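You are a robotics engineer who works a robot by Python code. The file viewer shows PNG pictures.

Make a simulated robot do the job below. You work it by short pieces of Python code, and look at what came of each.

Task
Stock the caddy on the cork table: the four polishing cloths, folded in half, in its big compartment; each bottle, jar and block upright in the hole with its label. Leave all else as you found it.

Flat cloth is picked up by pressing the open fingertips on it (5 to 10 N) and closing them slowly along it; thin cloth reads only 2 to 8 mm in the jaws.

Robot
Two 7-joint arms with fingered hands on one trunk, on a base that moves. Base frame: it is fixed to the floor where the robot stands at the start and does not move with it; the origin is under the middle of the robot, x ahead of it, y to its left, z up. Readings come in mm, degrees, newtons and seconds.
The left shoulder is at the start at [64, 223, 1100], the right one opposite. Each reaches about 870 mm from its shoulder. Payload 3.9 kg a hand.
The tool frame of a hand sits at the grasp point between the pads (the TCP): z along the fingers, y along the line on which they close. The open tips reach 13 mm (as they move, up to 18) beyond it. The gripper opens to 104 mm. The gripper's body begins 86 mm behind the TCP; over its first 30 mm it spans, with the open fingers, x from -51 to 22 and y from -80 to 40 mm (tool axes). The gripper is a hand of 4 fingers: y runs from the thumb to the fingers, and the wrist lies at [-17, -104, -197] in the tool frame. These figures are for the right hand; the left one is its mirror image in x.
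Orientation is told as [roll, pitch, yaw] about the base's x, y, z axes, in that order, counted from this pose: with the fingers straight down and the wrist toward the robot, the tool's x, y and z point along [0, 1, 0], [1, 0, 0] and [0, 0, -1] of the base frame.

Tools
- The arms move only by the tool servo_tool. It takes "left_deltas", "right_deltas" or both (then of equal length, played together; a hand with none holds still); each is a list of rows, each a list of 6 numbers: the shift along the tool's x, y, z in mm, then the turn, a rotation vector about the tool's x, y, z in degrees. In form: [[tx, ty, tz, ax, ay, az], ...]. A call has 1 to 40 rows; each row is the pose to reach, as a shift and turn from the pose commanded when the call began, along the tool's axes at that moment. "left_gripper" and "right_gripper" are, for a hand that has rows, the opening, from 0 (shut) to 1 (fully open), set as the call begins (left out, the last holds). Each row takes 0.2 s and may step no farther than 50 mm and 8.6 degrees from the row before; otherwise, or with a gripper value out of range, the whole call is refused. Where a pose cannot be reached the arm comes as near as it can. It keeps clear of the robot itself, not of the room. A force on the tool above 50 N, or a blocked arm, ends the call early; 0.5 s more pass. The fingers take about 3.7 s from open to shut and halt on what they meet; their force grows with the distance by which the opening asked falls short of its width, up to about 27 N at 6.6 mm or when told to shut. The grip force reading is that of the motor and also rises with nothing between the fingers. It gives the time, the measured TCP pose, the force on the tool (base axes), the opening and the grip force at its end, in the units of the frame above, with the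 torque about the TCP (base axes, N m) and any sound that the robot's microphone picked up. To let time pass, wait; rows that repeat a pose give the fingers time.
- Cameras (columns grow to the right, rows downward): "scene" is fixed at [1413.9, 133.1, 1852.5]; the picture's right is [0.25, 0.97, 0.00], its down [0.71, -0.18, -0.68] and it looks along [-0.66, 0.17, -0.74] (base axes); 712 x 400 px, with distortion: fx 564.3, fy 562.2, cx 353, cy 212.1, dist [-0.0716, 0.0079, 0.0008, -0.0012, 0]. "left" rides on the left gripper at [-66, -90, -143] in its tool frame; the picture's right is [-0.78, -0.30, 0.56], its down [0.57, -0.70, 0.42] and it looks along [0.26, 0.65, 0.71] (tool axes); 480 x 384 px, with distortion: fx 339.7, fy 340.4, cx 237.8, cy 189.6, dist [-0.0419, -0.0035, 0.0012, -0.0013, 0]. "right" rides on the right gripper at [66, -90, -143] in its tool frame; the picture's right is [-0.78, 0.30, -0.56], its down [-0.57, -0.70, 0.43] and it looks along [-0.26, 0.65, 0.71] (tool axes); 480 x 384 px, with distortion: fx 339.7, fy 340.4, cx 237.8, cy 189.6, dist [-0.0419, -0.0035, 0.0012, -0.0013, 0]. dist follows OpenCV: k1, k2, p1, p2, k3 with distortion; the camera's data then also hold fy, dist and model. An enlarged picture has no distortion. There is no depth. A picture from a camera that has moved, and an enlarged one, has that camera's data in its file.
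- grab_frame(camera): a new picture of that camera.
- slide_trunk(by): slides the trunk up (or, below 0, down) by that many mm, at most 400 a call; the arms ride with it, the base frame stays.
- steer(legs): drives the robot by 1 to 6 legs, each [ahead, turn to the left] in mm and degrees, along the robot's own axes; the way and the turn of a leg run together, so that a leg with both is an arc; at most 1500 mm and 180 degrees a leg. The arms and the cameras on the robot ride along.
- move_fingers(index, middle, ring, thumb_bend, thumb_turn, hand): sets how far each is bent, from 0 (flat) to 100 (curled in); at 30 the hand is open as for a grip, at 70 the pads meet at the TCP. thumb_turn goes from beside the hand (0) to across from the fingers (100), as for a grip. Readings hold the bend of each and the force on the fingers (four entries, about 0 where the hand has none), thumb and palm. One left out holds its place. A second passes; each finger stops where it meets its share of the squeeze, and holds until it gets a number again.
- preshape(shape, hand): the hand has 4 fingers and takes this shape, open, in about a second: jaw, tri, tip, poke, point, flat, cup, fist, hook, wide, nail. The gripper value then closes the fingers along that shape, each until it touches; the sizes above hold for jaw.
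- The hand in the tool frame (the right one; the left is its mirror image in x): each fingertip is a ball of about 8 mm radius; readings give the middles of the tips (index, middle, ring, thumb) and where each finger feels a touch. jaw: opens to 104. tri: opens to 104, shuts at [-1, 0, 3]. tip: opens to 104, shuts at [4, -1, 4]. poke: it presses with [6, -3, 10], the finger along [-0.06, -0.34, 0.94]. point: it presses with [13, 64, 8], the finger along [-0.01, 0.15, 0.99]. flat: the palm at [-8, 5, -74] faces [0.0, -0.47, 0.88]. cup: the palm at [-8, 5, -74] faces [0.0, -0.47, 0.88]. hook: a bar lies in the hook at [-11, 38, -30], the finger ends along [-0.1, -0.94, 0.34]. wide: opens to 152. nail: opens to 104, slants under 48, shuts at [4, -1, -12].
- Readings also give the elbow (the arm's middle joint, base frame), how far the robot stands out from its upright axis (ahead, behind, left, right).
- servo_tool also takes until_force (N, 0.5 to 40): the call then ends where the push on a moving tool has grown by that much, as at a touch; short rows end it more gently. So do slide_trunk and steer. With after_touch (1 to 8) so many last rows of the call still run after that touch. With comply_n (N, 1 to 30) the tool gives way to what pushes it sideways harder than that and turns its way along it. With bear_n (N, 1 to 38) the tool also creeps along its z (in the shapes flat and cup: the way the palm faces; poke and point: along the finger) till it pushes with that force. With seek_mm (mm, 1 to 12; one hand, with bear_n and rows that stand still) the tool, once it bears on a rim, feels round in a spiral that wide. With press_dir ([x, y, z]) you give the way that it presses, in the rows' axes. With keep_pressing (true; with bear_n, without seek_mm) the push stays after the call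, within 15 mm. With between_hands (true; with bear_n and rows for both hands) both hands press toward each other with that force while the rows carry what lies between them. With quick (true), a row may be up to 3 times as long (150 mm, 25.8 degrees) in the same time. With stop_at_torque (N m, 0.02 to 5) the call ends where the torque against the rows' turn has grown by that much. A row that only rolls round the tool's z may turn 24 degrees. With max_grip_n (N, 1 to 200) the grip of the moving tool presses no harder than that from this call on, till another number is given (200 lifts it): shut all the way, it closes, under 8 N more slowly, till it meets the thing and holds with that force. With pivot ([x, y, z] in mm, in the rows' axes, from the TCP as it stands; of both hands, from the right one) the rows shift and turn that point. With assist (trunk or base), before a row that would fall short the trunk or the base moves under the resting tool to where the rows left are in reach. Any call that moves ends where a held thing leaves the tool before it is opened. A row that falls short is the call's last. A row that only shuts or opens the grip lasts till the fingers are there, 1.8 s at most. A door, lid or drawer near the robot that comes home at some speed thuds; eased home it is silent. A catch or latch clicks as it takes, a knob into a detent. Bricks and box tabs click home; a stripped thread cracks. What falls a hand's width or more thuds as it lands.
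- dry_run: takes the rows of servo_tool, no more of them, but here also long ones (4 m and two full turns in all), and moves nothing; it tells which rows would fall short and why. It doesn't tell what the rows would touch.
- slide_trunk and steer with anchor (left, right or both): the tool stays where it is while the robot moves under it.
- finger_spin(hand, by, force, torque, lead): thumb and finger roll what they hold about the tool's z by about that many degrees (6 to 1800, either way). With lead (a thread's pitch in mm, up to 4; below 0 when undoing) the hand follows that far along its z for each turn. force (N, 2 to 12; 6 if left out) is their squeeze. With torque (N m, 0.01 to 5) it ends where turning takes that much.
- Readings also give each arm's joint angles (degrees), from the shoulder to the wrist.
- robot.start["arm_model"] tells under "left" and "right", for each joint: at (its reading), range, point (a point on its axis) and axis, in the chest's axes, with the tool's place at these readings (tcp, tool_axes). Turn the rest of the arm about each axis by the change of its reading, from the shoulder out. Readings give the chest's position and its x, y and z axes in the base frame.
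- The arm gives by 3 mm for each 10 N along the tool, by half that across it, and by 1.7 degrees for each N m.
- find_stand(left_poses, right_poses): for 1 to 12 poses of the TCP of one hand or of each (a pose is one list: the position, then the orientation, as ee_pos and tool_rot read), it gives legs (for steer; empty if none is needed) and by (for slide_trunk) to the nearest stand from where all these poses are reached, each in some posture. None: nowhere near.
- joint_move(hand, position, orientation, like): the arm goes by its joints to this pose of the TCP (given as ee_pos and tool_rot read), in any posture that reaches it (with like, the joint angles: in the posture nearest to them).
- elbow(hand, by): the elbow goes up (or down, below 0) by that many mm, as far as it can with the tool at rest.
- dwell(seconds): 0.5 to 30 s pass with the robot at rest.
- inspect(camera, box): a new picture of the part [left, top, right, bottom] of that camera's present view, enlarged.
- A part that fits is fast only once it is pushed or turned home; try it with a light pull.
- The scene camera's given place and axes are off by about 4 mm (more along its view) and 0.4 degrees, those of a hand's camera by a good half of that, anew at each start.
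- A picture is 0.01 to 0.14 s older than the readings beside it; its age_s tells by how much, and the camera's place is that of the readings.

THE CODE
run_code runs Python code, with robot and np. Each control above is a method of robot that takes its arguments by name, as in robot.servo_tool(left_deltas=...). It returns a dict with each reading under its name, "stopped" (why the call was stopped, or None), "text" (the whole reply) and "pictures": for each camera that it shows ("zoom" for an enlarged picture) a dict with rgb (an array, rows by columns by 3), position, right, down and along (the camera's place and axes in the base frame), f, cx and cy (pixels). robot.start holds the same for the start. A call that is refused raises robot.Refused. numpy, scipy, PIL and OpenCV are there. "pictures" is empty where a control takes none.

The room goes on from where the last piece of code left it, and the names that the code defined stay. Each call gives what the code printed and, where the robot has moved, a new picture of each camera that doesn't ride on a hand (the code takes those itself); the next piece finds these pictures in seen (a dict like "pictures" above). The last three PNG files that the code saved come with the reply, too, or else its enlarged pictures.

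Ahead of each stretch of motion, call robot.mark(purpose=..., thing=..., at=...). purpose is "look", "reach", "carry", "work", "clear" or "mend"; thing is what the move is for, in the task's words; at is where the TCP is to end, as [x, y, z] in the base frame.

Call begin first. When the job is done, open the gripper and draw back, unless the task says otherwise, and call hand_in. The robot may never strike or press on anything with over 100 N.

Request:
begin()

```text
The code runs in /workdir/runs/start0.
t: 0.0
left_ee_pos: [405.2, 473.6, 961.5]
left_tool_rot: [0.3, 0.4, -0.2]
left_force: [0.0, 0.0, 0.0]
left_torque: [0.0, 0.0, 0.0]
left_finger_gap: 103.6
left_grip_force: 0.1
left_shape: jaw
left_bend: [30.0, 30.0, 30.0, 30.0, 98.0]
left_finger forces: [0.0, 0.0, 0.1, 0.0, 0.0, 0.0]
left_fingertips: [[-12.0, 58.3, 3.3], [10.1, 60.1, 3.4], [34.8, 60.1, 0.7], [-0.1, -59.5, 1.3]]
left_joint angles: [-17.6, 54.2, 42.7, 132.4, 67.7, -91.6, 10.9]
left_elbow: [19.0, 468.0, 950.9]
right_ee_pos: [592.4, 92.1, 987.9]
right_tool_rot: [-0.2, 0.0, -0.5]
right_force: [0.0, 0.0, 0.0]
right_torque: [0.0, 0.0, 0.0]
right_finger_gap: 103.6
right_grip_force: 0.0
right_shape: jaw
right_bend: [30.0, 30.0, 30.0, 30.0, 98.0]
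right_finger forces: [0.0, 0.0, 0.0, 0.0, 0.0, 0.1]
right_fingertips: [[11.7, 59.0, 3.0], [-11.1, 59.9, 3.5], [-35.2, 59.3, -0.8], [0.1, -59.5, 0.6]]
right_joint angles: [83.0, 25.4, -51.0, 79.7, -132.4, 93.5, -119.1]
right_elbow: [380.1, -239.9, 1106.2]
trunk travel left (down, up): [-552.0, 388.0]
robot x, y, heading: [1.4, 0.3, -0.1]
stands out: [670.0, 240.0, 540.0, 310.0]
chest position: [0.2, 0.2, 1099.1]
chest axes: [[1.0, 0.0, -0.0002], [0.0, 1.0, -0.0002], [0.0002, 0.0002, 1.0]]
at 0 s; pictures: scene
```

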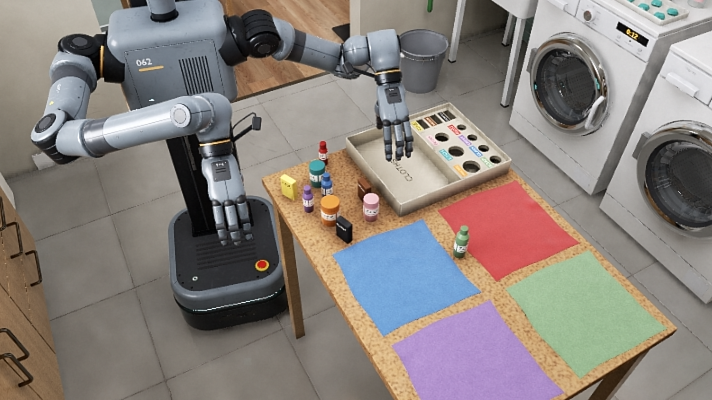

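```python
import numpy as np, cv2
from PIL import Image
print(robot.start.keys())
print(robot.start['arm_model'])
print({k:(v if k!='rgb' else v.shape) for k,v in robot.start['pictures']['scene'].items()})
def sv(p,name,scale=1):
    im=Image.fromarray(np.asarray(p['rgb']).astype(np.uint8))
    if scale!=1: im=im.resize((int(im.width*scale),int(im.height*scale)),Image.LANCZOS)
    im.save(name)
r=robot.inspect(camera='scene',box=[265,130,395,250]); z1=r['pictures']['zoom']; sv(z1,'a.png')
print(r['text']); print({k:(v if k!='rgb' else v.shape) for k,v in z1.items()})
r=robot.inspect(camera='scene',box=[400,95,520,195]); z2=r['pictures']['zoom']; sv(z2,'b.png')
r=robot.inspect(camera='scene',box=[250,90,700,400]); z3=r['pictures']['zoom']; sv(z3,'c.png')
```

```text
dict_keys(['stopped', 'text', 't', 'left_ee_pos', 'left_tool_rot', 'left_force', 'left_torque', 'left_finger_gap', 'left_grip_force', 'left_shape', 'left_bend', 'left_finger forces', 'left_fingertips', 'left_joint angles', 'left_elbow', 'right_ee_pos', 'right_tool_rot', 'right_force', 'right_torque', 'right_finger_gap', 'right_grip_force', 'right_shape', 'right_bend', 'right_finger forces', 'right_fingertips', 'right_joint angles', 'right_elbow', 'trunk travel left (down, up)', 'robot x, y, heading', 'stands out', 'chest position', 'chest axes', 'pictures', 'arm_model'])
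{'left': {'at': [-17.57, 54.19, 42.72, 132.39, 67.71, -91.61, 10.86], 'range': [[-66.0, 170.0], [-23.0, 147.0], [-147.0, 147.0], [2.0, 144.0], [-164.0, 164.0], [-115.0, 115.0], [-172.0, 172.0]], 'point': [[69.8, 153.3, 0.1], [63.6, 222.6, 1.0], [42.7, 292.0, -46.6], [18.5, 467.9, -148.3], [113.8, 473.8, -87.8], [301.9, 489.3, 60.1], [334.7, 489.4, 16.0]], 'axis': [[0.0, -0.9553, -0.2957], [0.9534, 0.0893, -0.2883], [0.241, -0.8001, 0.5494], [0.5134, -0.3753, -0.7718], [-0.7708, 0.1937, -0.6069], [-0.1543, -0.9811, -0.1171], [-0.5962, -0.0021, 0.8028]], 'slides': [False, False, False, False, False, False, False], 'tcp': [404.9, 473.1, -137.2], 'tool_axes': [[0.0031, 1.0, 0.0049], [1.0, -0.003, -0.007], [-0.007, 0.0049, -1.0]]}, 'right': {'at': [83.0, 25.4, -50.99, 79.75, -132.38, 93.48, -119.07], 'range': [[-66.0, 170.0], [-23.0, 147.0], [-147.0, 147.0], [2.0, 144.0], [-164.0, 164.0], [-115.0, 115.0], [-172.0, 172.0]], 'point': [[69.8, -153.7, 0.1], [90.2, -217.9, 17.3], [175.4, -232.8, 11.0], [379.9, -240.4, 6.9], [446.8, -155.4, 39.7], [487.3, 76.4, 85.6], [520.4, 76.0, 41.7]], 'axis': [[0.0, -0.9554, 0.2954], [-0.1217, -0.2932, -0.9483], [0.9824, -0.1721, -0.0728], [0.0052, -0.3642, 0.9313], [0.3587, 0.87, 0.3382], [-0.6931, 0.491, -0.5278], [0.6024, -0.0078, -0.7982]], 'slides': [False, False, False, False, False, False, False], 'tcp': [592.0, 91.7, -110.9], 'tool_axes': [[0.0094, 1.0, -0.0027], [1.0, -0.0094, 0.0007], [0.0007, -0.0027, -1.0]]}}
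{'position': array([1413.9,  133.1, 1852.5]), 'right': array([0.2453, 0.9694, 0.    ]), 'down': array([ 0.7127, -0.1803, -0.6779]), 'along': array([-0.6572,  0.1663, -0.7351]), 'f': 564.3, 'cx': 353.0, 'cy': 212.1, 'fy': 562.2, 'dist': array([-0.0716,  0.0079,  0.0008, -0.0012,  0.    ]), 'model': 'radial', 'age_s': 0.084, 'rgb': (400, 712, 3)}
3.29 times; it has an f, cx and cy of its own
{'position': array([1413.9,  133.1, 1852.5]), 'right': array([0.2453, 0.9694, 0.    ]), 'down': array([ 0.7127, -0.1803, -0.6779]), 'along': array([-0.6572,  0.1663, -0.7351]), 'f': 1857.6, 'cx': 431.8, 'cy': 272.2, 'age_s': 0.084, 'rgb': (398, 712, 3)}
at 0 s; pictures: a.png, b.png, c.png
```

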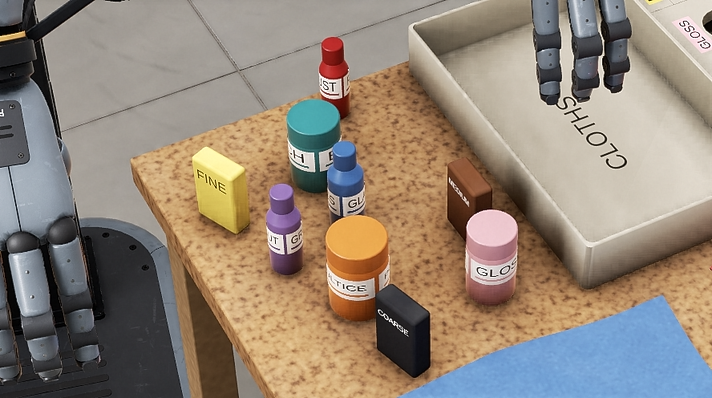

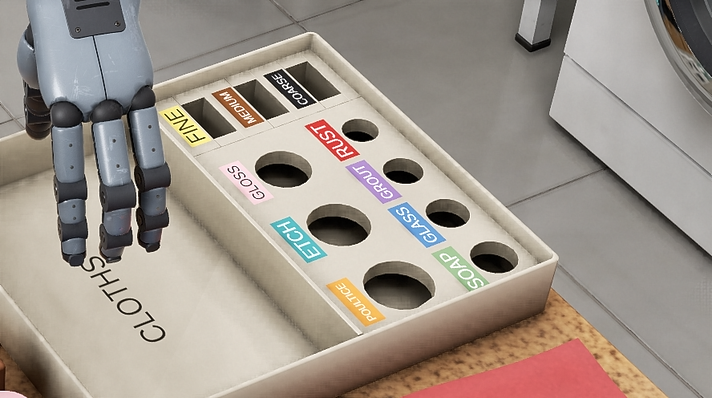

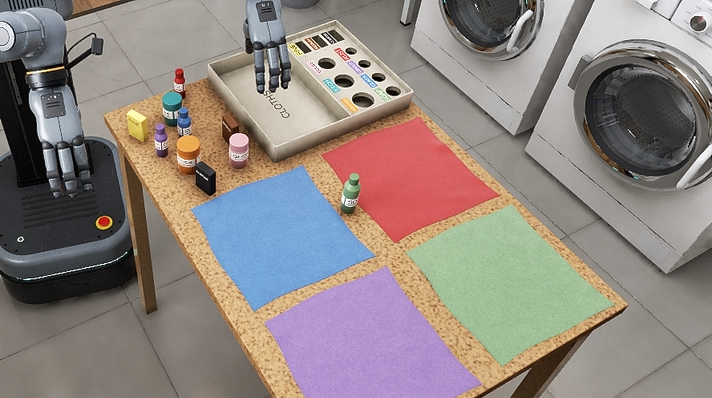

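```python
L0=robot.grab_frame(camera='left')['pictures']['left']; R0=robot.grab_frame(camera='right')['pictures']['right']
sv(L0,'a.png',2); sv(R0,'b.png',2)
for p in (L0,R0): print({k:(v if k!='rgb' else v.shape) for k,v in p.items()})
S0=robot.grab_frame(camera='scene')['pictures']['scene']; sv(S0,'c.png',2)
```

```text
{'position': array([ 315.8,  407.2, 1105.1]), 'right': array([-0.3019, -0.7726, -0.5586]), 'down': array([-0.7034,  0.576 , -0.4164]), 'along': array([ 0.6435,  0.2672, -0.7173]), 'f': 339.7, 'cx': 237.8, 'cy': 189.6, 'fy': 340.4, 'dist': array([-0.0419, -0.0035,  0.0012, -0.0013,  0.    ]), 'model': 'radial', 'age_s': 0.09, 'rgb': (384, 480, 3)}
{'position': array([ 502.4,  159.3, 1130.6]), 'right': array([ 0.2899, -0.7767,  0.5592]), 'down': array([-0.7058, -0.5681, -0.4232]), 'along': array([ 0.6464, -0.272 , -0.7129]), 'f': 339.7, 'cx': 237.8, 'cy': 189.6, 'fy': 340.4, 'dist': array([-0.0419, -0.0035,  0.0012, -0.0013,  0.    ]), 'model': 'radial', 'age_s': 0.096, 'rgb': (384, 480, 3)}
at 0 s; pictures: a.png, b.png, c.png
```

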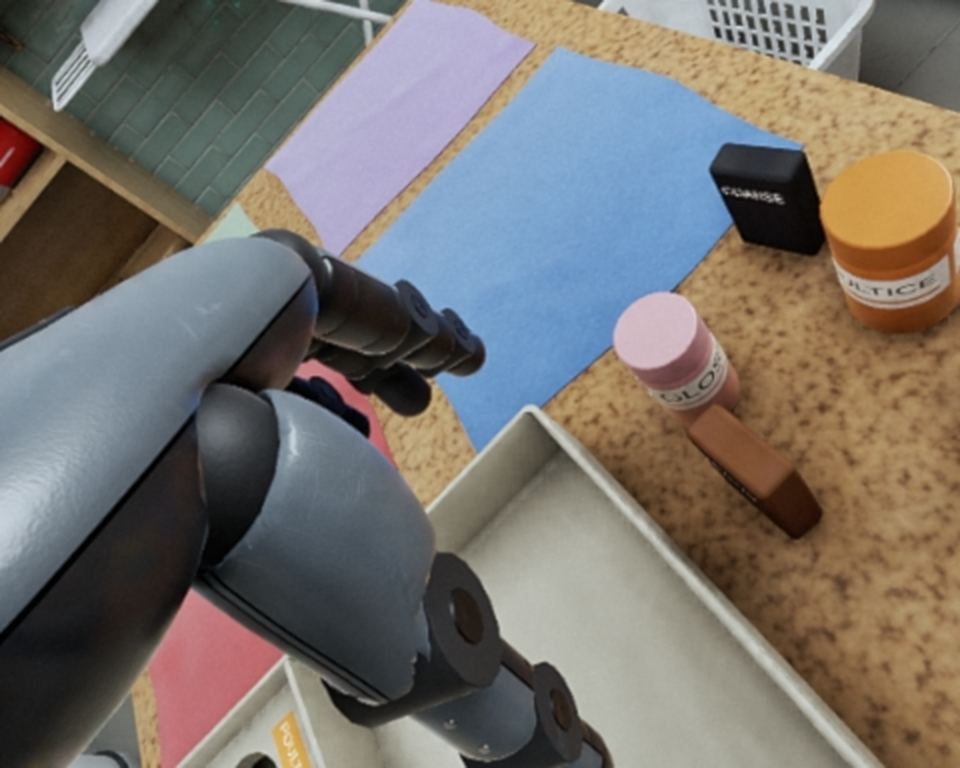

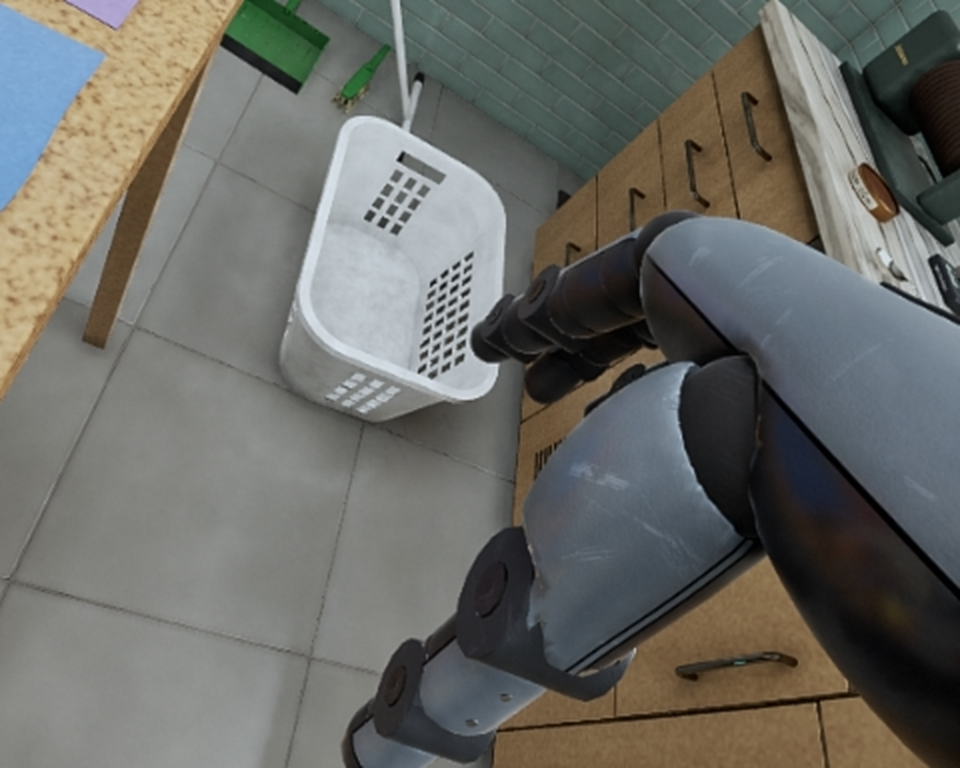

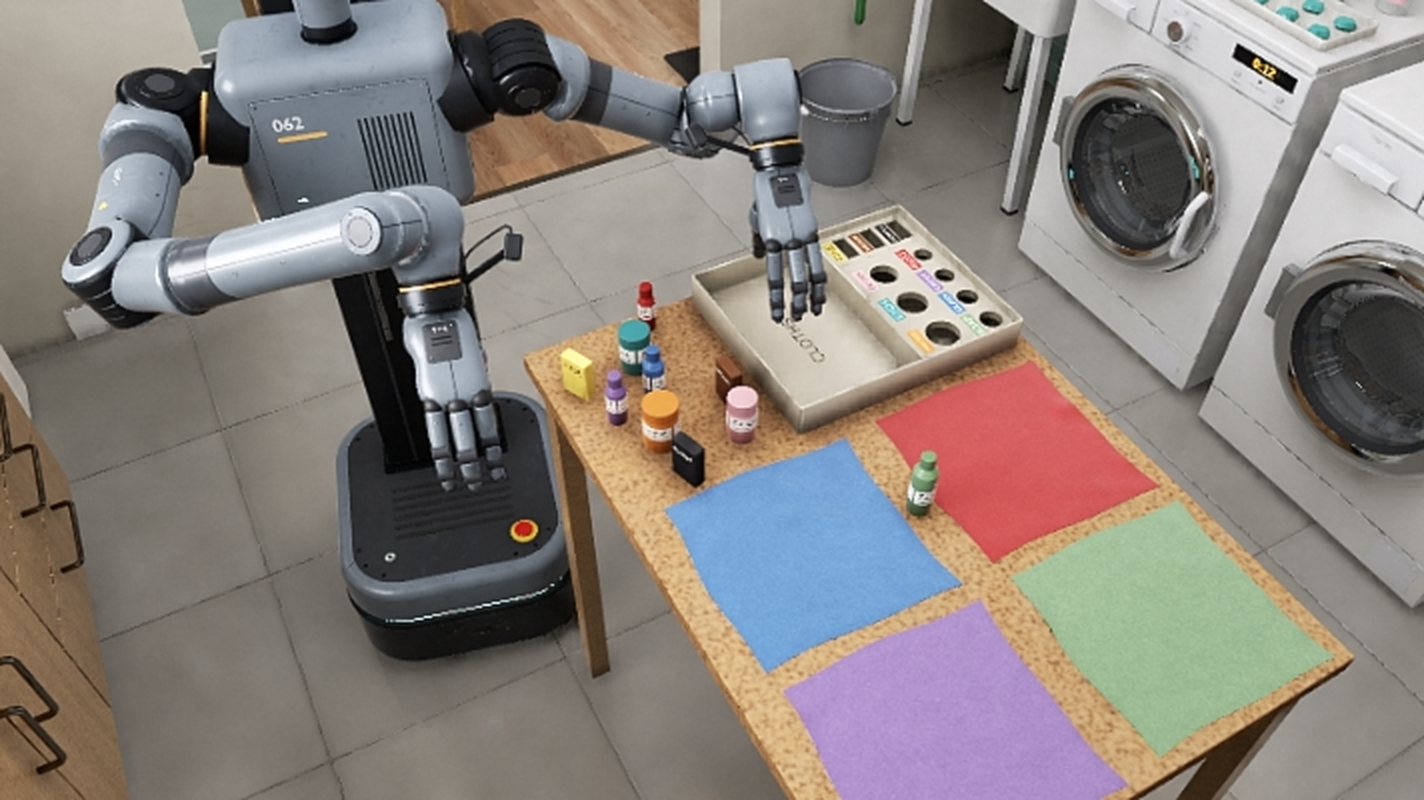

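```python
from scipy.spatial.transform import Rotation as Rot
def ray(p,u,v):
    fx=p['f']; fy=p.get('fy',fx)
    if 'dist' in p and p['dist'] is not None:
        K=np.array([[fx,0,p['cx']],[0,fy,p['cy']],[0,0,1.]])
        x,y=cv2.undistortPointsIter(np.array([[[u,v]]],float),K,np.array(p['dist'],float),None,None,(3,50,1e-9))[0,0]
    else:
        x=(u-p['cx'])/fx; y=(v-p['cy'])/fy
    d=np.array(p['along'])+x*np.array(p['right'])+y*np.array(p['down'])
    return np.array(p['position'],float), d/np.linalg.norm(d)
def onz(p,u,v,z):
    o,d=ray(p,u,v); return o+d*(z-o[2])/d[2]
def proj(p,P):
    P=np.atleast_2d(np.array(P,float))-np.array(p['position'])
    zc=P@np.array(p['along']); x=P@np.array(p['right'])/zc; y=P@np.array(p['down'])/zc
    if 'dist' in p and p['dist'] is not None:
        k1,k2,p1,p2,k3=p['dist']; r2=x*x+y*y; rad=1+k1*r2+k2*r2*r2+k3*r2**3
        x,y=x*rad+2*p1*x*y+p2*(r2+2*x*x), y*rad+p1*(r2+2*y*y)+2*p2*x*y
    return np.stack([p['f']*x+p['cx'],p.get('fy',p['f'])*y+p['cy']],-1)
def tri(*obs):
    A=np.zeros((3,3));b=np.zeros(3);rs=[]
    for p,u,v in obs:
        o,d=ray(p,u,v); M=np.eye(3)-np.outer(d,d); A+=M; b+=M@o; rs.append((M,o))
    X=np.linalg.solve(A,b)
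    return X,[round(float(np.linalg.norm(M@(X-o))),1) for M,o in rs]
np.set_printoptions(precision=1,suppress=True,linewidth=160)
def h(x): return (x+0.5)/2-0.5
print('blue corner near black',tri((S0,h(667),h(510)),(L0,h(803),h(145))))
print('blue far right',tri((S0,h(768),h(672)),(L0,h(557),h(46))))
print('purple c',tri((S0,h(785),h(690)),(L0,h(535),h(44))))
print('purple c2',tri((S0,h(981),h(600)),(L0,h(333),h(262))))
print('pink top',tri((z1,492,226),(L0,h(656),h(331))))
print('orange top',tri((z1,357,237),(L0,h(888),h(200))))
print('black top',tri((z1,403,303),(L0,h(758),h(160))))
print('caddy corner',tri((z1,587,246),(L0,h(530),h(408))))
for i,box in enumerate([[265,135,345,215],[305,175,385,250],[410,95,480,150]]):
    r=robot.inspect(camera='scene',box=box); globals()['zz%d'%i]=r['pictures']['zoom']; sv(r['pictures']['zoom'],'abc'[i]+'.png',1.5); print(r['text'])
```

```text
blue corner near black (array([589.9, 292.1, 793.4]), [0.8, 0.8])
blue far right (array([831.5, 347.3, 793.6]), [0.7, 0.7])
purple c (array([856.6, 358.5, 793.4]), [0.9, 0.9])
purple c2 (array([804.4, 603.3, 795.1]), [1.5, 1.5])
pink top (array([494.1, 412.5, 862. ]), [0.6, 0.6])
orange top (array([480.8, 312.7, 862.1]), [0.5, 0.5])
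black top (array([545.5, 331.4, 854.1]), [0.1, 0.1])
caddy corner (array([513.8, 482.6, 843.2]), [1.8, 1.8])
4.94 times; it has an f, cx and cy of its own
5.28 times; it has an f, cx and cy of its own
7.10 times; it has an f, cx and cy of its own
at 0 s; pictures: a.png, b.png, c.png
```

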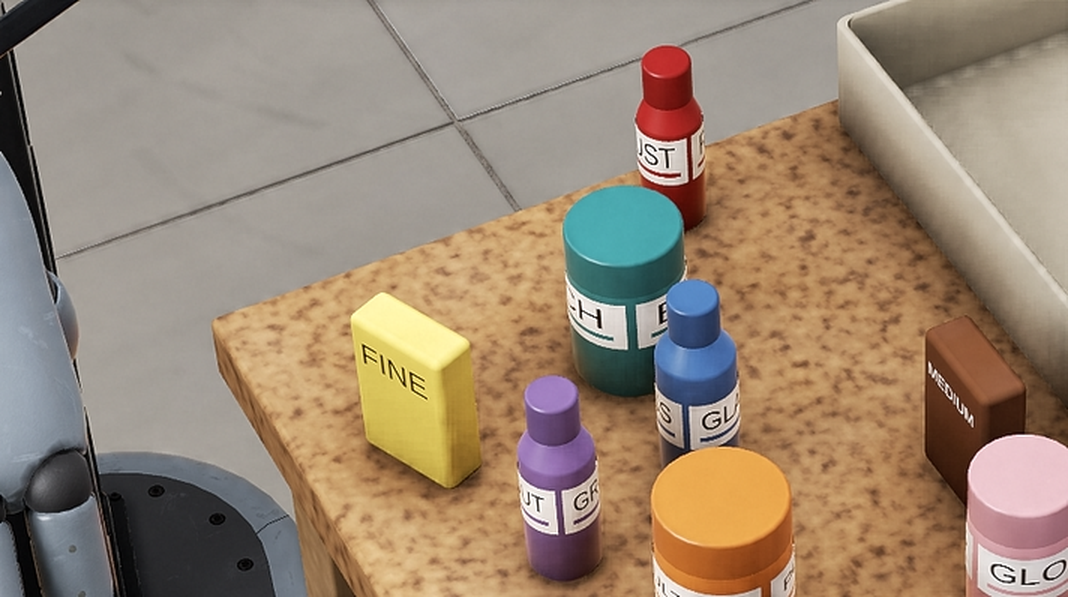

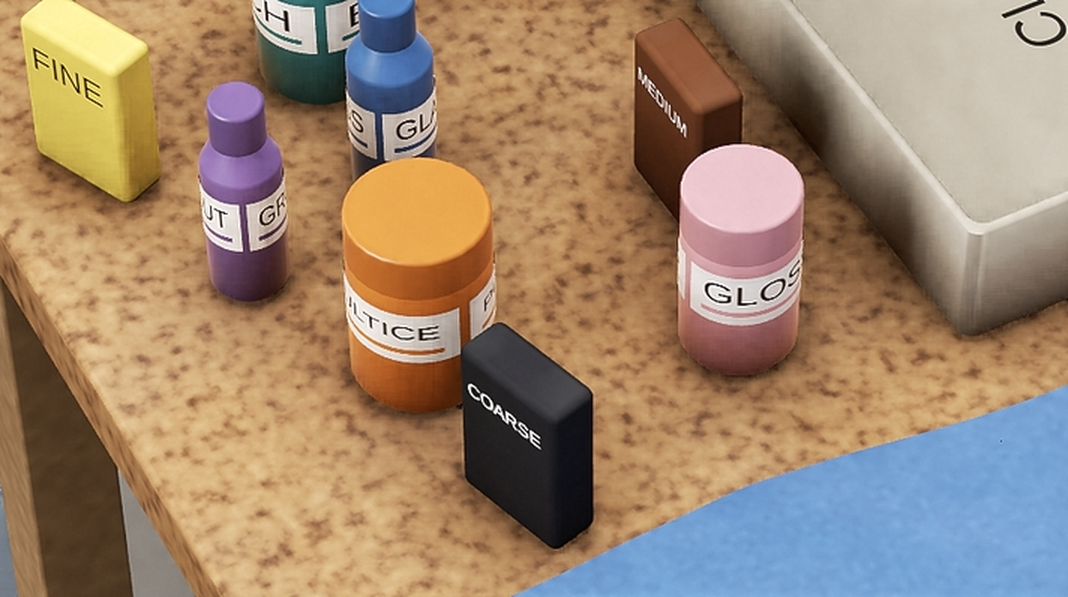

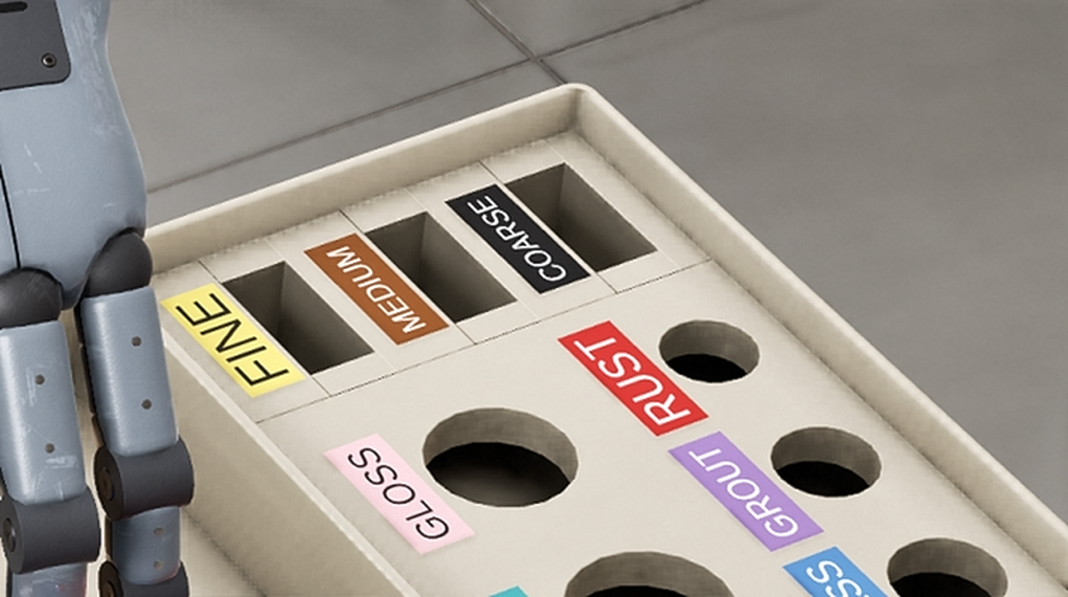

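```python
ZT=792.
def ortho(p,x0,x1,y0,y1,z,s=1.0,grid=100,name=None):
    # image: up = +x, left = +y
    xs=np.arange(x1,x0,-1/s); ys=np.arange(y1,y0,-1/s)
    X,Y=np.meshgrid(xs,ys,indexing='ij')
    P=np.stack([X,Y,np.full_like(X,z)],-1).reshape(-1,3)
    uv=proj(p,P).reshape(X.shape+(2,)).astype(np.float32)
    zc=((P-np.array(p['position']))@np.array(p['along'])).reshape(X.shape)
    uv[zc<20]=-100
    im=cv2.remap(np.ascontiguousarray(np.asarray(p['rgb']).astype(np.uint8)),uv[...,0],uv[...,1],cv2.INTER_CUBIC)
    if grid:
        ov=im.copy()
        for x in np.arange(np.ceil(x0/grid)*grid,x1,grid):
            r=int(round((x1-x)*s)); cv2.line(ov,(0,r),(im.shape[1],r),(255,255,255),1)
        for y in np.arange(np.ceil(y0/grid)*grid,y1,grid):
            c=int(round((y1-y)*s)); cv2.line(ov,(c,0),(c,im.shape[0]),(255,255,255),1)
        im=cv2.addWeighted(ov,0.35,im,0.65,0)
        for x in np.arange(np.ceil(x0/grid)*grid,x1,grid):
            r=int(round((x1-x)*s)); cv2.putText(im,'%d'%x,(2,r-2),0,0.4,(255,255,0),1)
        for y in np.arange(np.ceil(y0/grid)*grid,y1,grid):
            c=int(round((y1-y)*s)); cv2.putText(im,'%d'%y,(c+2,12),0,0.4,(255,255,0),1)
    if name: Image.fromarray(im).save(name)
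    return im
ortho(S0,100,1250,100,1050,ZT,0.9,100,'a.png')
for n,(u,v) in dict(tab_nr=(524,356),tab_fl=(1355,659),tab_l=(1020,335),tab_r=(787,798),tab_f=(1140,798),tab_n=(690,298),
  b1=(667,510),b2=(846,437),b3=(961,584),b4=(768,672),r1=(877,423),r2=(1033,360),r3=(1159,486),r4=(997,563),
  g1=(1012,579),g2=(1175,500),g3=(1336,656),g4=(1160,757),p1=(785,690),p2=(981,600),p3=(1128,786)).items():
    print(n,onz(S0,h(u),h(v),ZT))
for n,(u,v) in dict(c1=(692,274),c2=(896,205),c3=(1024,318),c4=(803,411)).items():
    print(n,onz(S0,h(u),h(v),843))
```

```text
tab_nr [281.6 164.2 792. ]
tab_fl [980.8 978.1 792. ]
tab_l [407.5 837.4 792. ]
tab_r [971.7 326.9 792. ]
tab_f [1062.   666.7  792. ]
tab_n [220.5 410.8 792. ]
b1 [589.1 293.1 792. ]
b2 [529.8 539.2 792. ]
b3 [776.2 592.8 792. ]
b4 [830.7 348.4 792. ]
r1 [516.5 585.8 792. ]
r2 [458.1 833.2 792. ]
r3 [702.3 888.5 792. ]
r4 [759.4 644.8 792. ]
g1 [784.5 652.4 792. ]
g2 [727.4 896.6 792. ]
g3 [971.8 959.4 792. ]
g4 [1027.4  708.2  792. ]
p1 [856.  359.7 792. ]
p2 [802.2 606.3 792. ]
p3 [1047.2  661.   792. ]
c1 [229.  412.2 843. ]
c2 [146.2 746.1 843. ]
c3 [426.1 823.4 843. ]
c4 [518.2 482.4 843. ]
at 0 s; pictures: a.png
```

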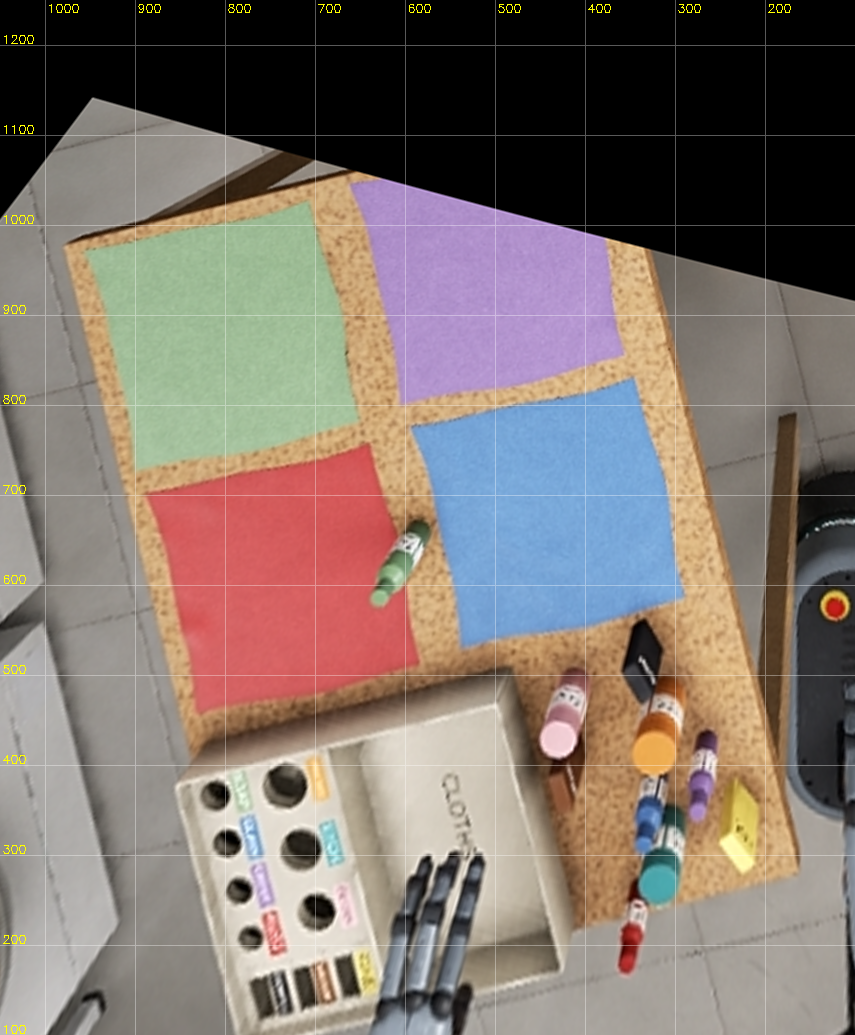

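```python
a=ortho(R0,-200,2200,-1400,700,0,0.4,200,'a.png')
b=ortho(S0,-800,1400,-1000,1600,0,0.4,200,'b.png')
for n,(u,v,z) in dict(leg=(95,347,0),bb1=(282,378,0),bb2=(375,421,0),rim1=(295,300,280),rim2=(320,355,280),rim3=(460,402,280),rim4=(500,370,280),rim5=(350,118,280),cab1=(495,735,0),cab2=(535,230,0),pan=(298,93,0),wall=(450,95,0)).items():
    print(n,onz(R0,h(u),h(v),z))
for n,(u,v,z) in dict(leg=(600,676,0),base1=(400,658,0),base2=(570,620,0),cab=(120,790,0),cab2=(60,560,0)).items():
    print(n,onz(S0,h(u),h(v),z))
```

```text
leg [1080.7  379.7    0. ]
bb1 [1235.3   96.9    0. ]
bb2 [1273.4 -103.3    0. ]
rim1 [1184.7  161.8  280. ]
rim2 [1125.7   84.6  280. ]
rim3 [1210.9 -153.6  280. ]
rim4 [1327.6 -201.2  280. ]
rim5 [1629.9  281.1  280. ]
cab1 [ 849.6 -570.2    0. ]
cab2 [2141. -265.    0.]
pan [1948.3  451.2    0. ]
wall [2400.3  154.5    0. ]
leg [326.8 204.4   0. ]
base1 [ 198.2 -155.2    0. ]
base2 [191.7 170.9   0. ]
cab [ 352.4 -657.5    0. ]
cab2 [-200.8 -826.3    0. ]
at 0 s; pictures: a.png, b.png
```

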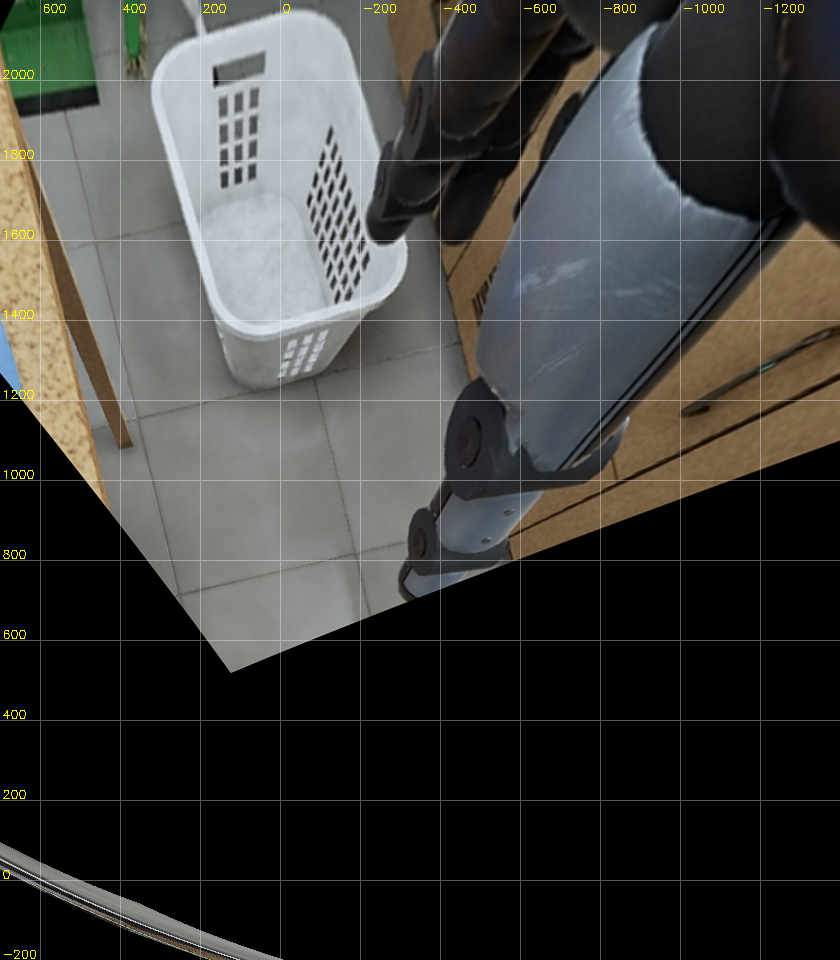

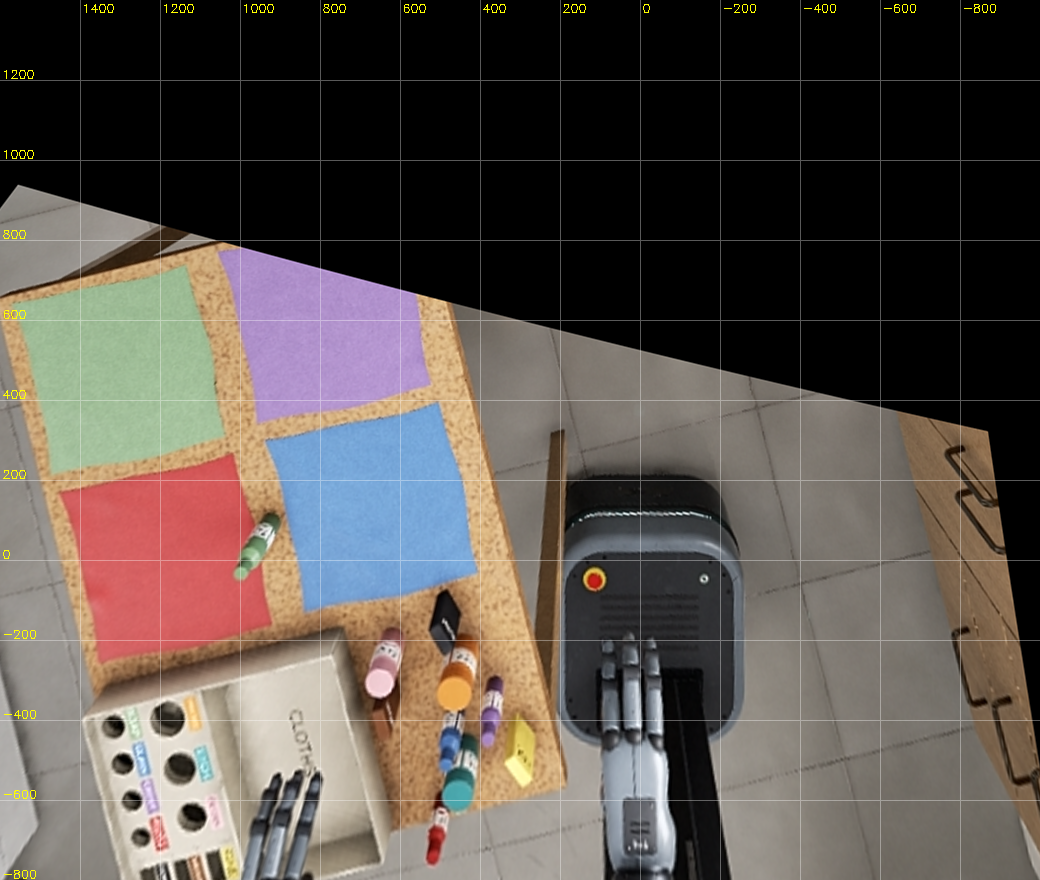

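```python
import time
from scipy.optimize import least_squares
TH=np.radians(13.3); O=np.array([281.6,164.2]); EU=np.array([np.cos(TH),np.sin(TH)]); EV=np.array([-np.sin(TH),np.cos(TH)])
def uv(P): d=np.array(P,float)[...,:2]-O; return np.stack([d@EU,d@EV],-1)
def xy(u,v,z=None):
    p=O+u*EU+v*EV
    return p if z is None else np.array([p[0],p[1],z])
def zoom(cam,box,name=None,s=1.5):
    p=robot.inspect(camera=cam,box=[int(b) for b in box])['pictures']['zoom']
    if name: sv(p,name,s)
    return p
zh=zoom('scene',[425,130,510,185],'a.png'); zg=zoom('scene',[430,215,490,270],'b.png')
zl=zoom('left',[290,60,480,280],'c.png',2)
```

```text
at 0 s; pictures: a.png, b.png, c.png
```

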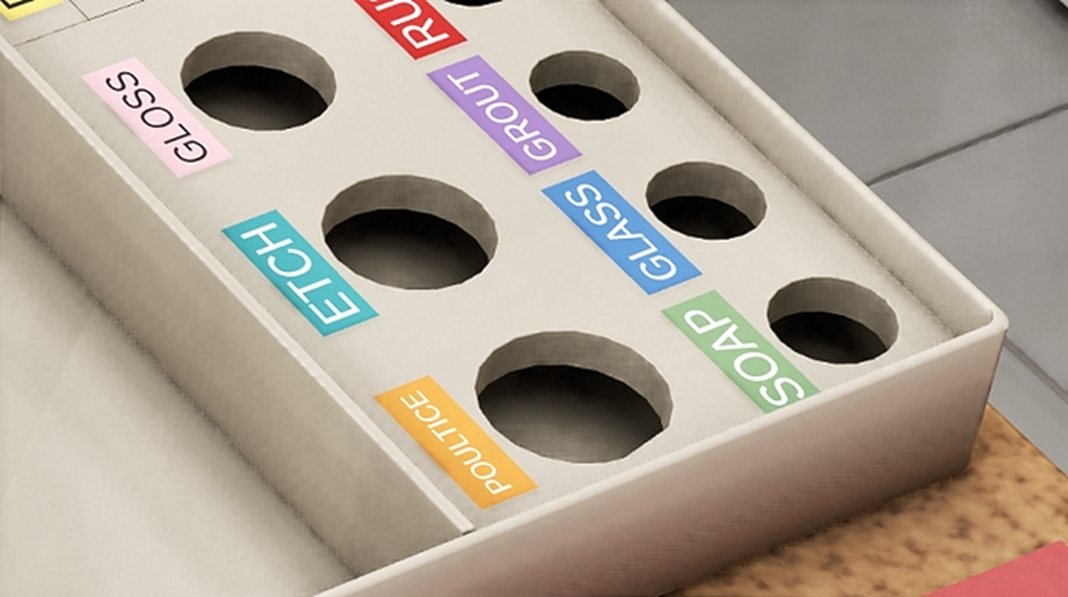

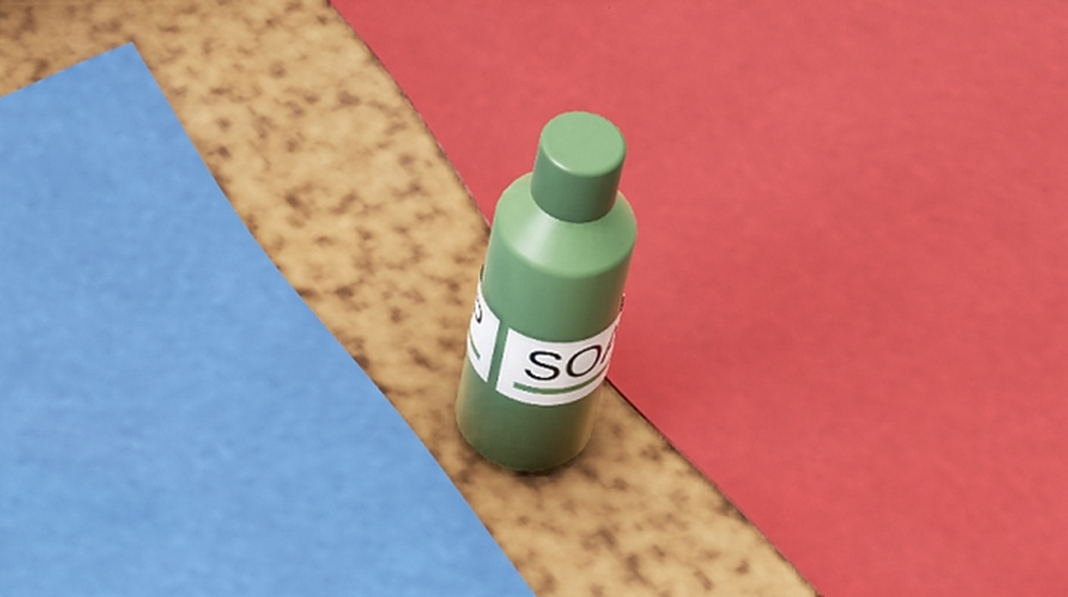

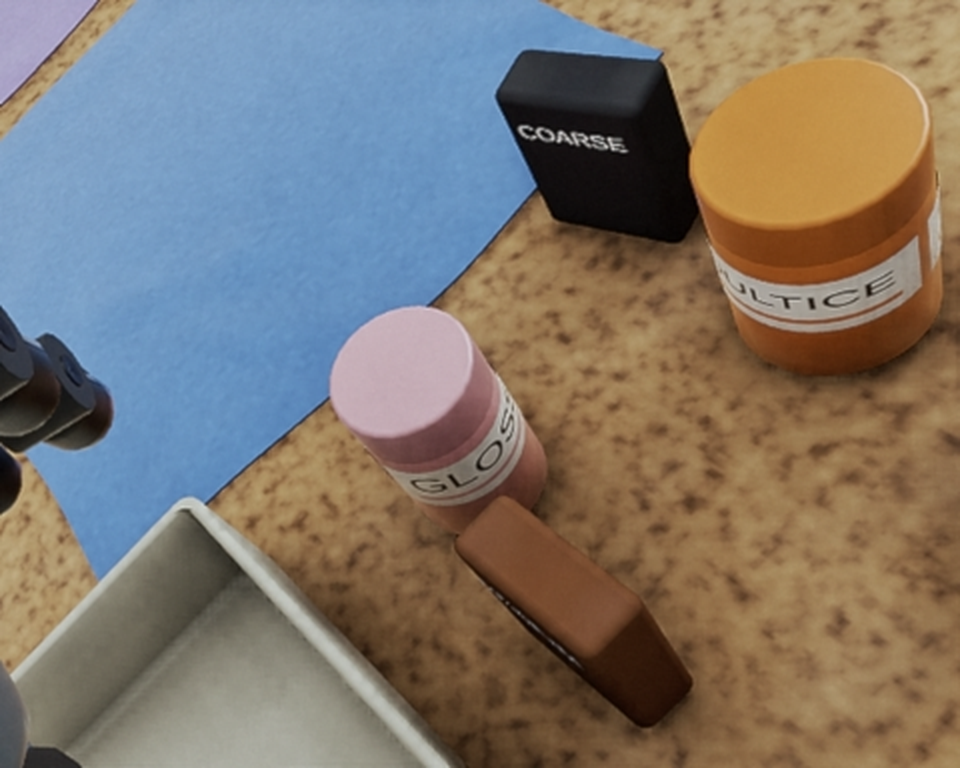

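```python
def q(u,v,s=1.5): return ((u+0.5)/s-0.5,(v+0.5)/s-0.5)
def cyl(p,top,wpx,bot,s=1.5):
    # returns x,y,ztop,diameter
    B=onz(p,*q(*bot,s),ZT); o=np.array(p['position']); d=(B-o)[:2]; d/=np.linalg.norm(d)
    r=15
    for _ in range(3):
        C=B[:2]+d*(r-0.8)
        oo,dd=ray(p,*q(*top,s)); t=((C-oo[:2])@dd[:2])/(dd[:2]@dd[:2]); T=oo+t*dd
        r=wpx/s/p['f']*((T-o)@p['along'])/2
    return T,C,round(2*r,1)
print('teal',cyl(zz0,(623,226),121,(632,397)))
print('purple',cyl(zz0,(551,394),81,(566,581)))
print('red',cyl(zz0,(666,62),71,(677,234)))
print('orange',cyl(zz1,(417,211),151,(422,413)))
print('pink',cyl(zz1,(742,188),125,(737,376)))
print('green',cyl(zg,(582,143),145,(524,472)))
print('pink tri',tri((zz1,*q(742,188)),(zl,*q(402,372,2))))
print('orange tri',tri((zz1,*q(417,211)),(zl,*q(811,142,2))))
print('brown tri',tri((zz1,*q(688,64)),(zl,*q(550,575,2))))
print('black tri',tri((zz1,*q(527,367)),(zl,*q(580,80,2))))
for z in (880,890): print('blue',onz(zz0,*q(693,298),z))
for n,p,pts,z in [('yellow',zz0,[(350,316),(384,291),(472,342),(441,366)],854),('yb',zz0,[(449,489),(482,463),(365,440)],ZT),('black',zz1,[(461,348),(499,321),(594,389),(555,414)],854),('kb',zz1,[(556,550),(594,523),(464,480)],ZT),('brown',zz1,[(634,35),(678,16),(743,92),(700,113)],854),('bb',zz1,[(634,163)],ZT)]:
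    P=np.array([onz(p,*q(*a),z) for a in pts]); print(n,P[:,:2].tolist() and P[:,:2].round(1).tolist(),P.mean(0))
# caddy
def vert(p,top,bot,zb,s=1.5):
    B=onz(p,*q(*bot,s),zb); oo,dd=ray(p,*q(*top,s)); t=((B[:2]-oo[:2])@dd[:2])/(dd[:2]@dd[:2]); return oo+t*dd,B
print('caddy corner',vert(zz1,(976,228),(968,337),ZT), vert(zh,(1006,325),(970,470),ZT))
print('rim',tri((zz1,*q(976,228)),(zl,*q(190,502,2))))
print('plate below rim',vert(zz2,(579,91),(578,130),830))
print('plate thickness',vert(zh,(409,176),(407,207),820))
```

```text
teal (array([338.5, 308.3, 856.3]), array([338.4, 307.7]), np.float64(42.5))
purple (array([428.5, 265.9, 870.3]), array([428.4, 265.6]), np.float64(27.0))
red (array([266.3, 339.7, 865.4]), array([266.4, 340.5]), np.float64(25.7))
orange (array([479.4, 312.3, 860.7]), array([479.2, 311.1]), np.float64(46.4))
pink (array([492.7, 412.3, 858.7]), array([492.8, 412.8]), np.float64(38.7))
green (array([660.3, 585.9, 885.6]), array([662. , 588.7]), np.float64(30.6))
pink tri (array([494.9, 412.4, 861.1]), [0.8, 0.8])
orange tri (array([481. , 312.4, 862.1]), [0.4, 0.4])
brown tri (array([431. , 412.3, 854. ]), [0.7, 0.7])
black tri (array([544.8, 331.5, 854.3]), [0.3, 0.3])
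blue [404.9 319.8 880. ]
blue [415.3 317.9 890. ]
yellow [[357.7, 208.2], [348.2, 221.7], [380.7, 246.7], [389.7, 234.4]] [369.1 227.7 854. ]
yb [[387.7, 232.6], [378.0, 246.2], [356.5, 207.9]] [374.1 228.9 792. ]
black [[532.1, 313.9], [524.2, 327.5], [557.9, 348.6], [564.6, 335.0]] [544.7 331.2 854. ]
kb [[565.8, 334.6], [558.2, 348.5], [531.4, 313.5]] [551.8 332.2 792. ]
brown [[413.8, 398.2], [408.8, 414.2], [447.5, 425.3], [453.2, 409.6]] [430.8 411.8 854. ]
bb [[410.9, 399.4]] [410.9 399.4 792. ]
caddy corner (array([512.3, 483. , 842.6]), array([512.6, 483.6, 792. ])) (array([428.9, 821.1, 841.4]), array([429.5, 821.9, 792. ]))
rim (array([513.3, 483.1, 843.8]), [0.5, 0.5])
plate below rim (array([151.9, 748.5, 843.1]), array([152.5, 749.8, 830. ]))
plate thickness (array([327.2, 703.3, 830.4]), array([327.6, 704.1, 820. ]))
at 0 s; pictures: none, as the robot has not moved
```

```python
ZP=830.
def circ(p,pts,z,s=1.5):
    P=np.array([onz(p,*q(*a,s),z)[:2] for a in pts])
    A=np.c_[2*P,np.ones(len(P))]; b=(P**2).sum(1); c=np.linalg.lstsq(A,b,rcond=None)[0]
    r=np.sqrt(c[2]+c[0]**2+c[1]**2); return c[:2],round(2*r,1),round(float(np.abs(np.linalg.norm(P-c[:2],axis=1)-r).max()),1)
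H={}
for n,p,pts in [('gloss',zh,[(180,76),(248,31),(336,88),(268,131)]),('etch',zh,[(321,226),(400,175),(498,238),(420,290)]),('poultice',zh,[(474,390),(562,331),(673,405),(585,463)]),
  ('grout',zh,[(529,81),(578,50),(640,90),(592,121)]),('glass',zh,[(646,195),(697,162),(767,207),(714,240)]),('soap',zh,[(766,314),(822,277),(899,328),(842,365)]),
  ('rust',zz2,[(659,346),(702,320),(760,357),(716,383)]),('gloss2',zz2,[(423,451),(492,407),(578,463),(510,507)])]:
    H[n]=circ(p,pts,ZP); print(n,H[n],uv(H[n][0]))
for n,pts in [('fine',[(220,280),(286,260),(373,353),(308,375)]),('medium',[(366,232),(424,212),(517,301),(457,322)]),('coarse',[(505,183),(564,162),(657,251),(597,272)])]:
    P=np.array([onz(zz2,*q(*a),ZP)[:2] for a in pts]); H[n]=(P.mean(0),); print(n,P.mean(0),uv(P).round(1).tolist())
for n,p,a,z in [('c near-left',zz0,(838,20),843),('c far-left',zz2,(577,84),843),('c far-right',zh,(1009,324),843),('c near-right',zz1,(976,234),843),('divider',zh,(470,530),ZP),('divider',zh,(5,35),ZP),('divider foot',zh,(360,572),795),('divider foot',zh,(5,200),795)]:
    print(n,uv(onz(p,*q(*a),z)))
```

```text
gloss (array([280.9, 679. ]), np.float64(40.9), 0.0) [117.8 501.1]
etch (array([347.4, 695.6]), np.float64(44.9), 0.1) [186.3 502. ]
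poultice (array([415.7, 712.6]), np.float64(48.9), 0.2) [256.7 502.8]
grout (array([303.8, 761.7]), np.float64(29.0), 0.0) [159.1 576.4]
glass (array([354.8, 774.4]), np.float64(30.7), 0.1) [211.6 577. ]
soap (array([405.5, 787. ]), np.float64(33.2), 0.0) [263.9 577.6]
rust (array([253.4, 749. ]), np.float64(26.9), 0.0) [107.1 575.6]
gloss2 (array([281.1, 679.1]), np.float64(40.8), 0.1) [117.9 501.2]
fine [212.1 646.1] [[20.1, 475.0], [21.0, 495.7], [65.9, 494.9], [65.7, 474.4]]
medium [201.  691.5] [[20.6, 521.8], [20.5, 540.8], [65.1, 541.7], [65.2, 522.3]]
coarse [189.7 736.3] [[19.9, 567.9], [19.5, 587.8], [64.6, 587.9], [64.6, 568.1]]
c near-left [  9.1 252.3]
c far-left [  5.2 599.9]
c far-right [295.8 604.9]
c near-right [300.4 255.6]
divider [284.5 452.1]
divider [ 71. 452.]
divider foot [256.6 444.3]
divider foot [ 94.6 440.7]
at 0 s; pictures: none, as the robot has not moved
```

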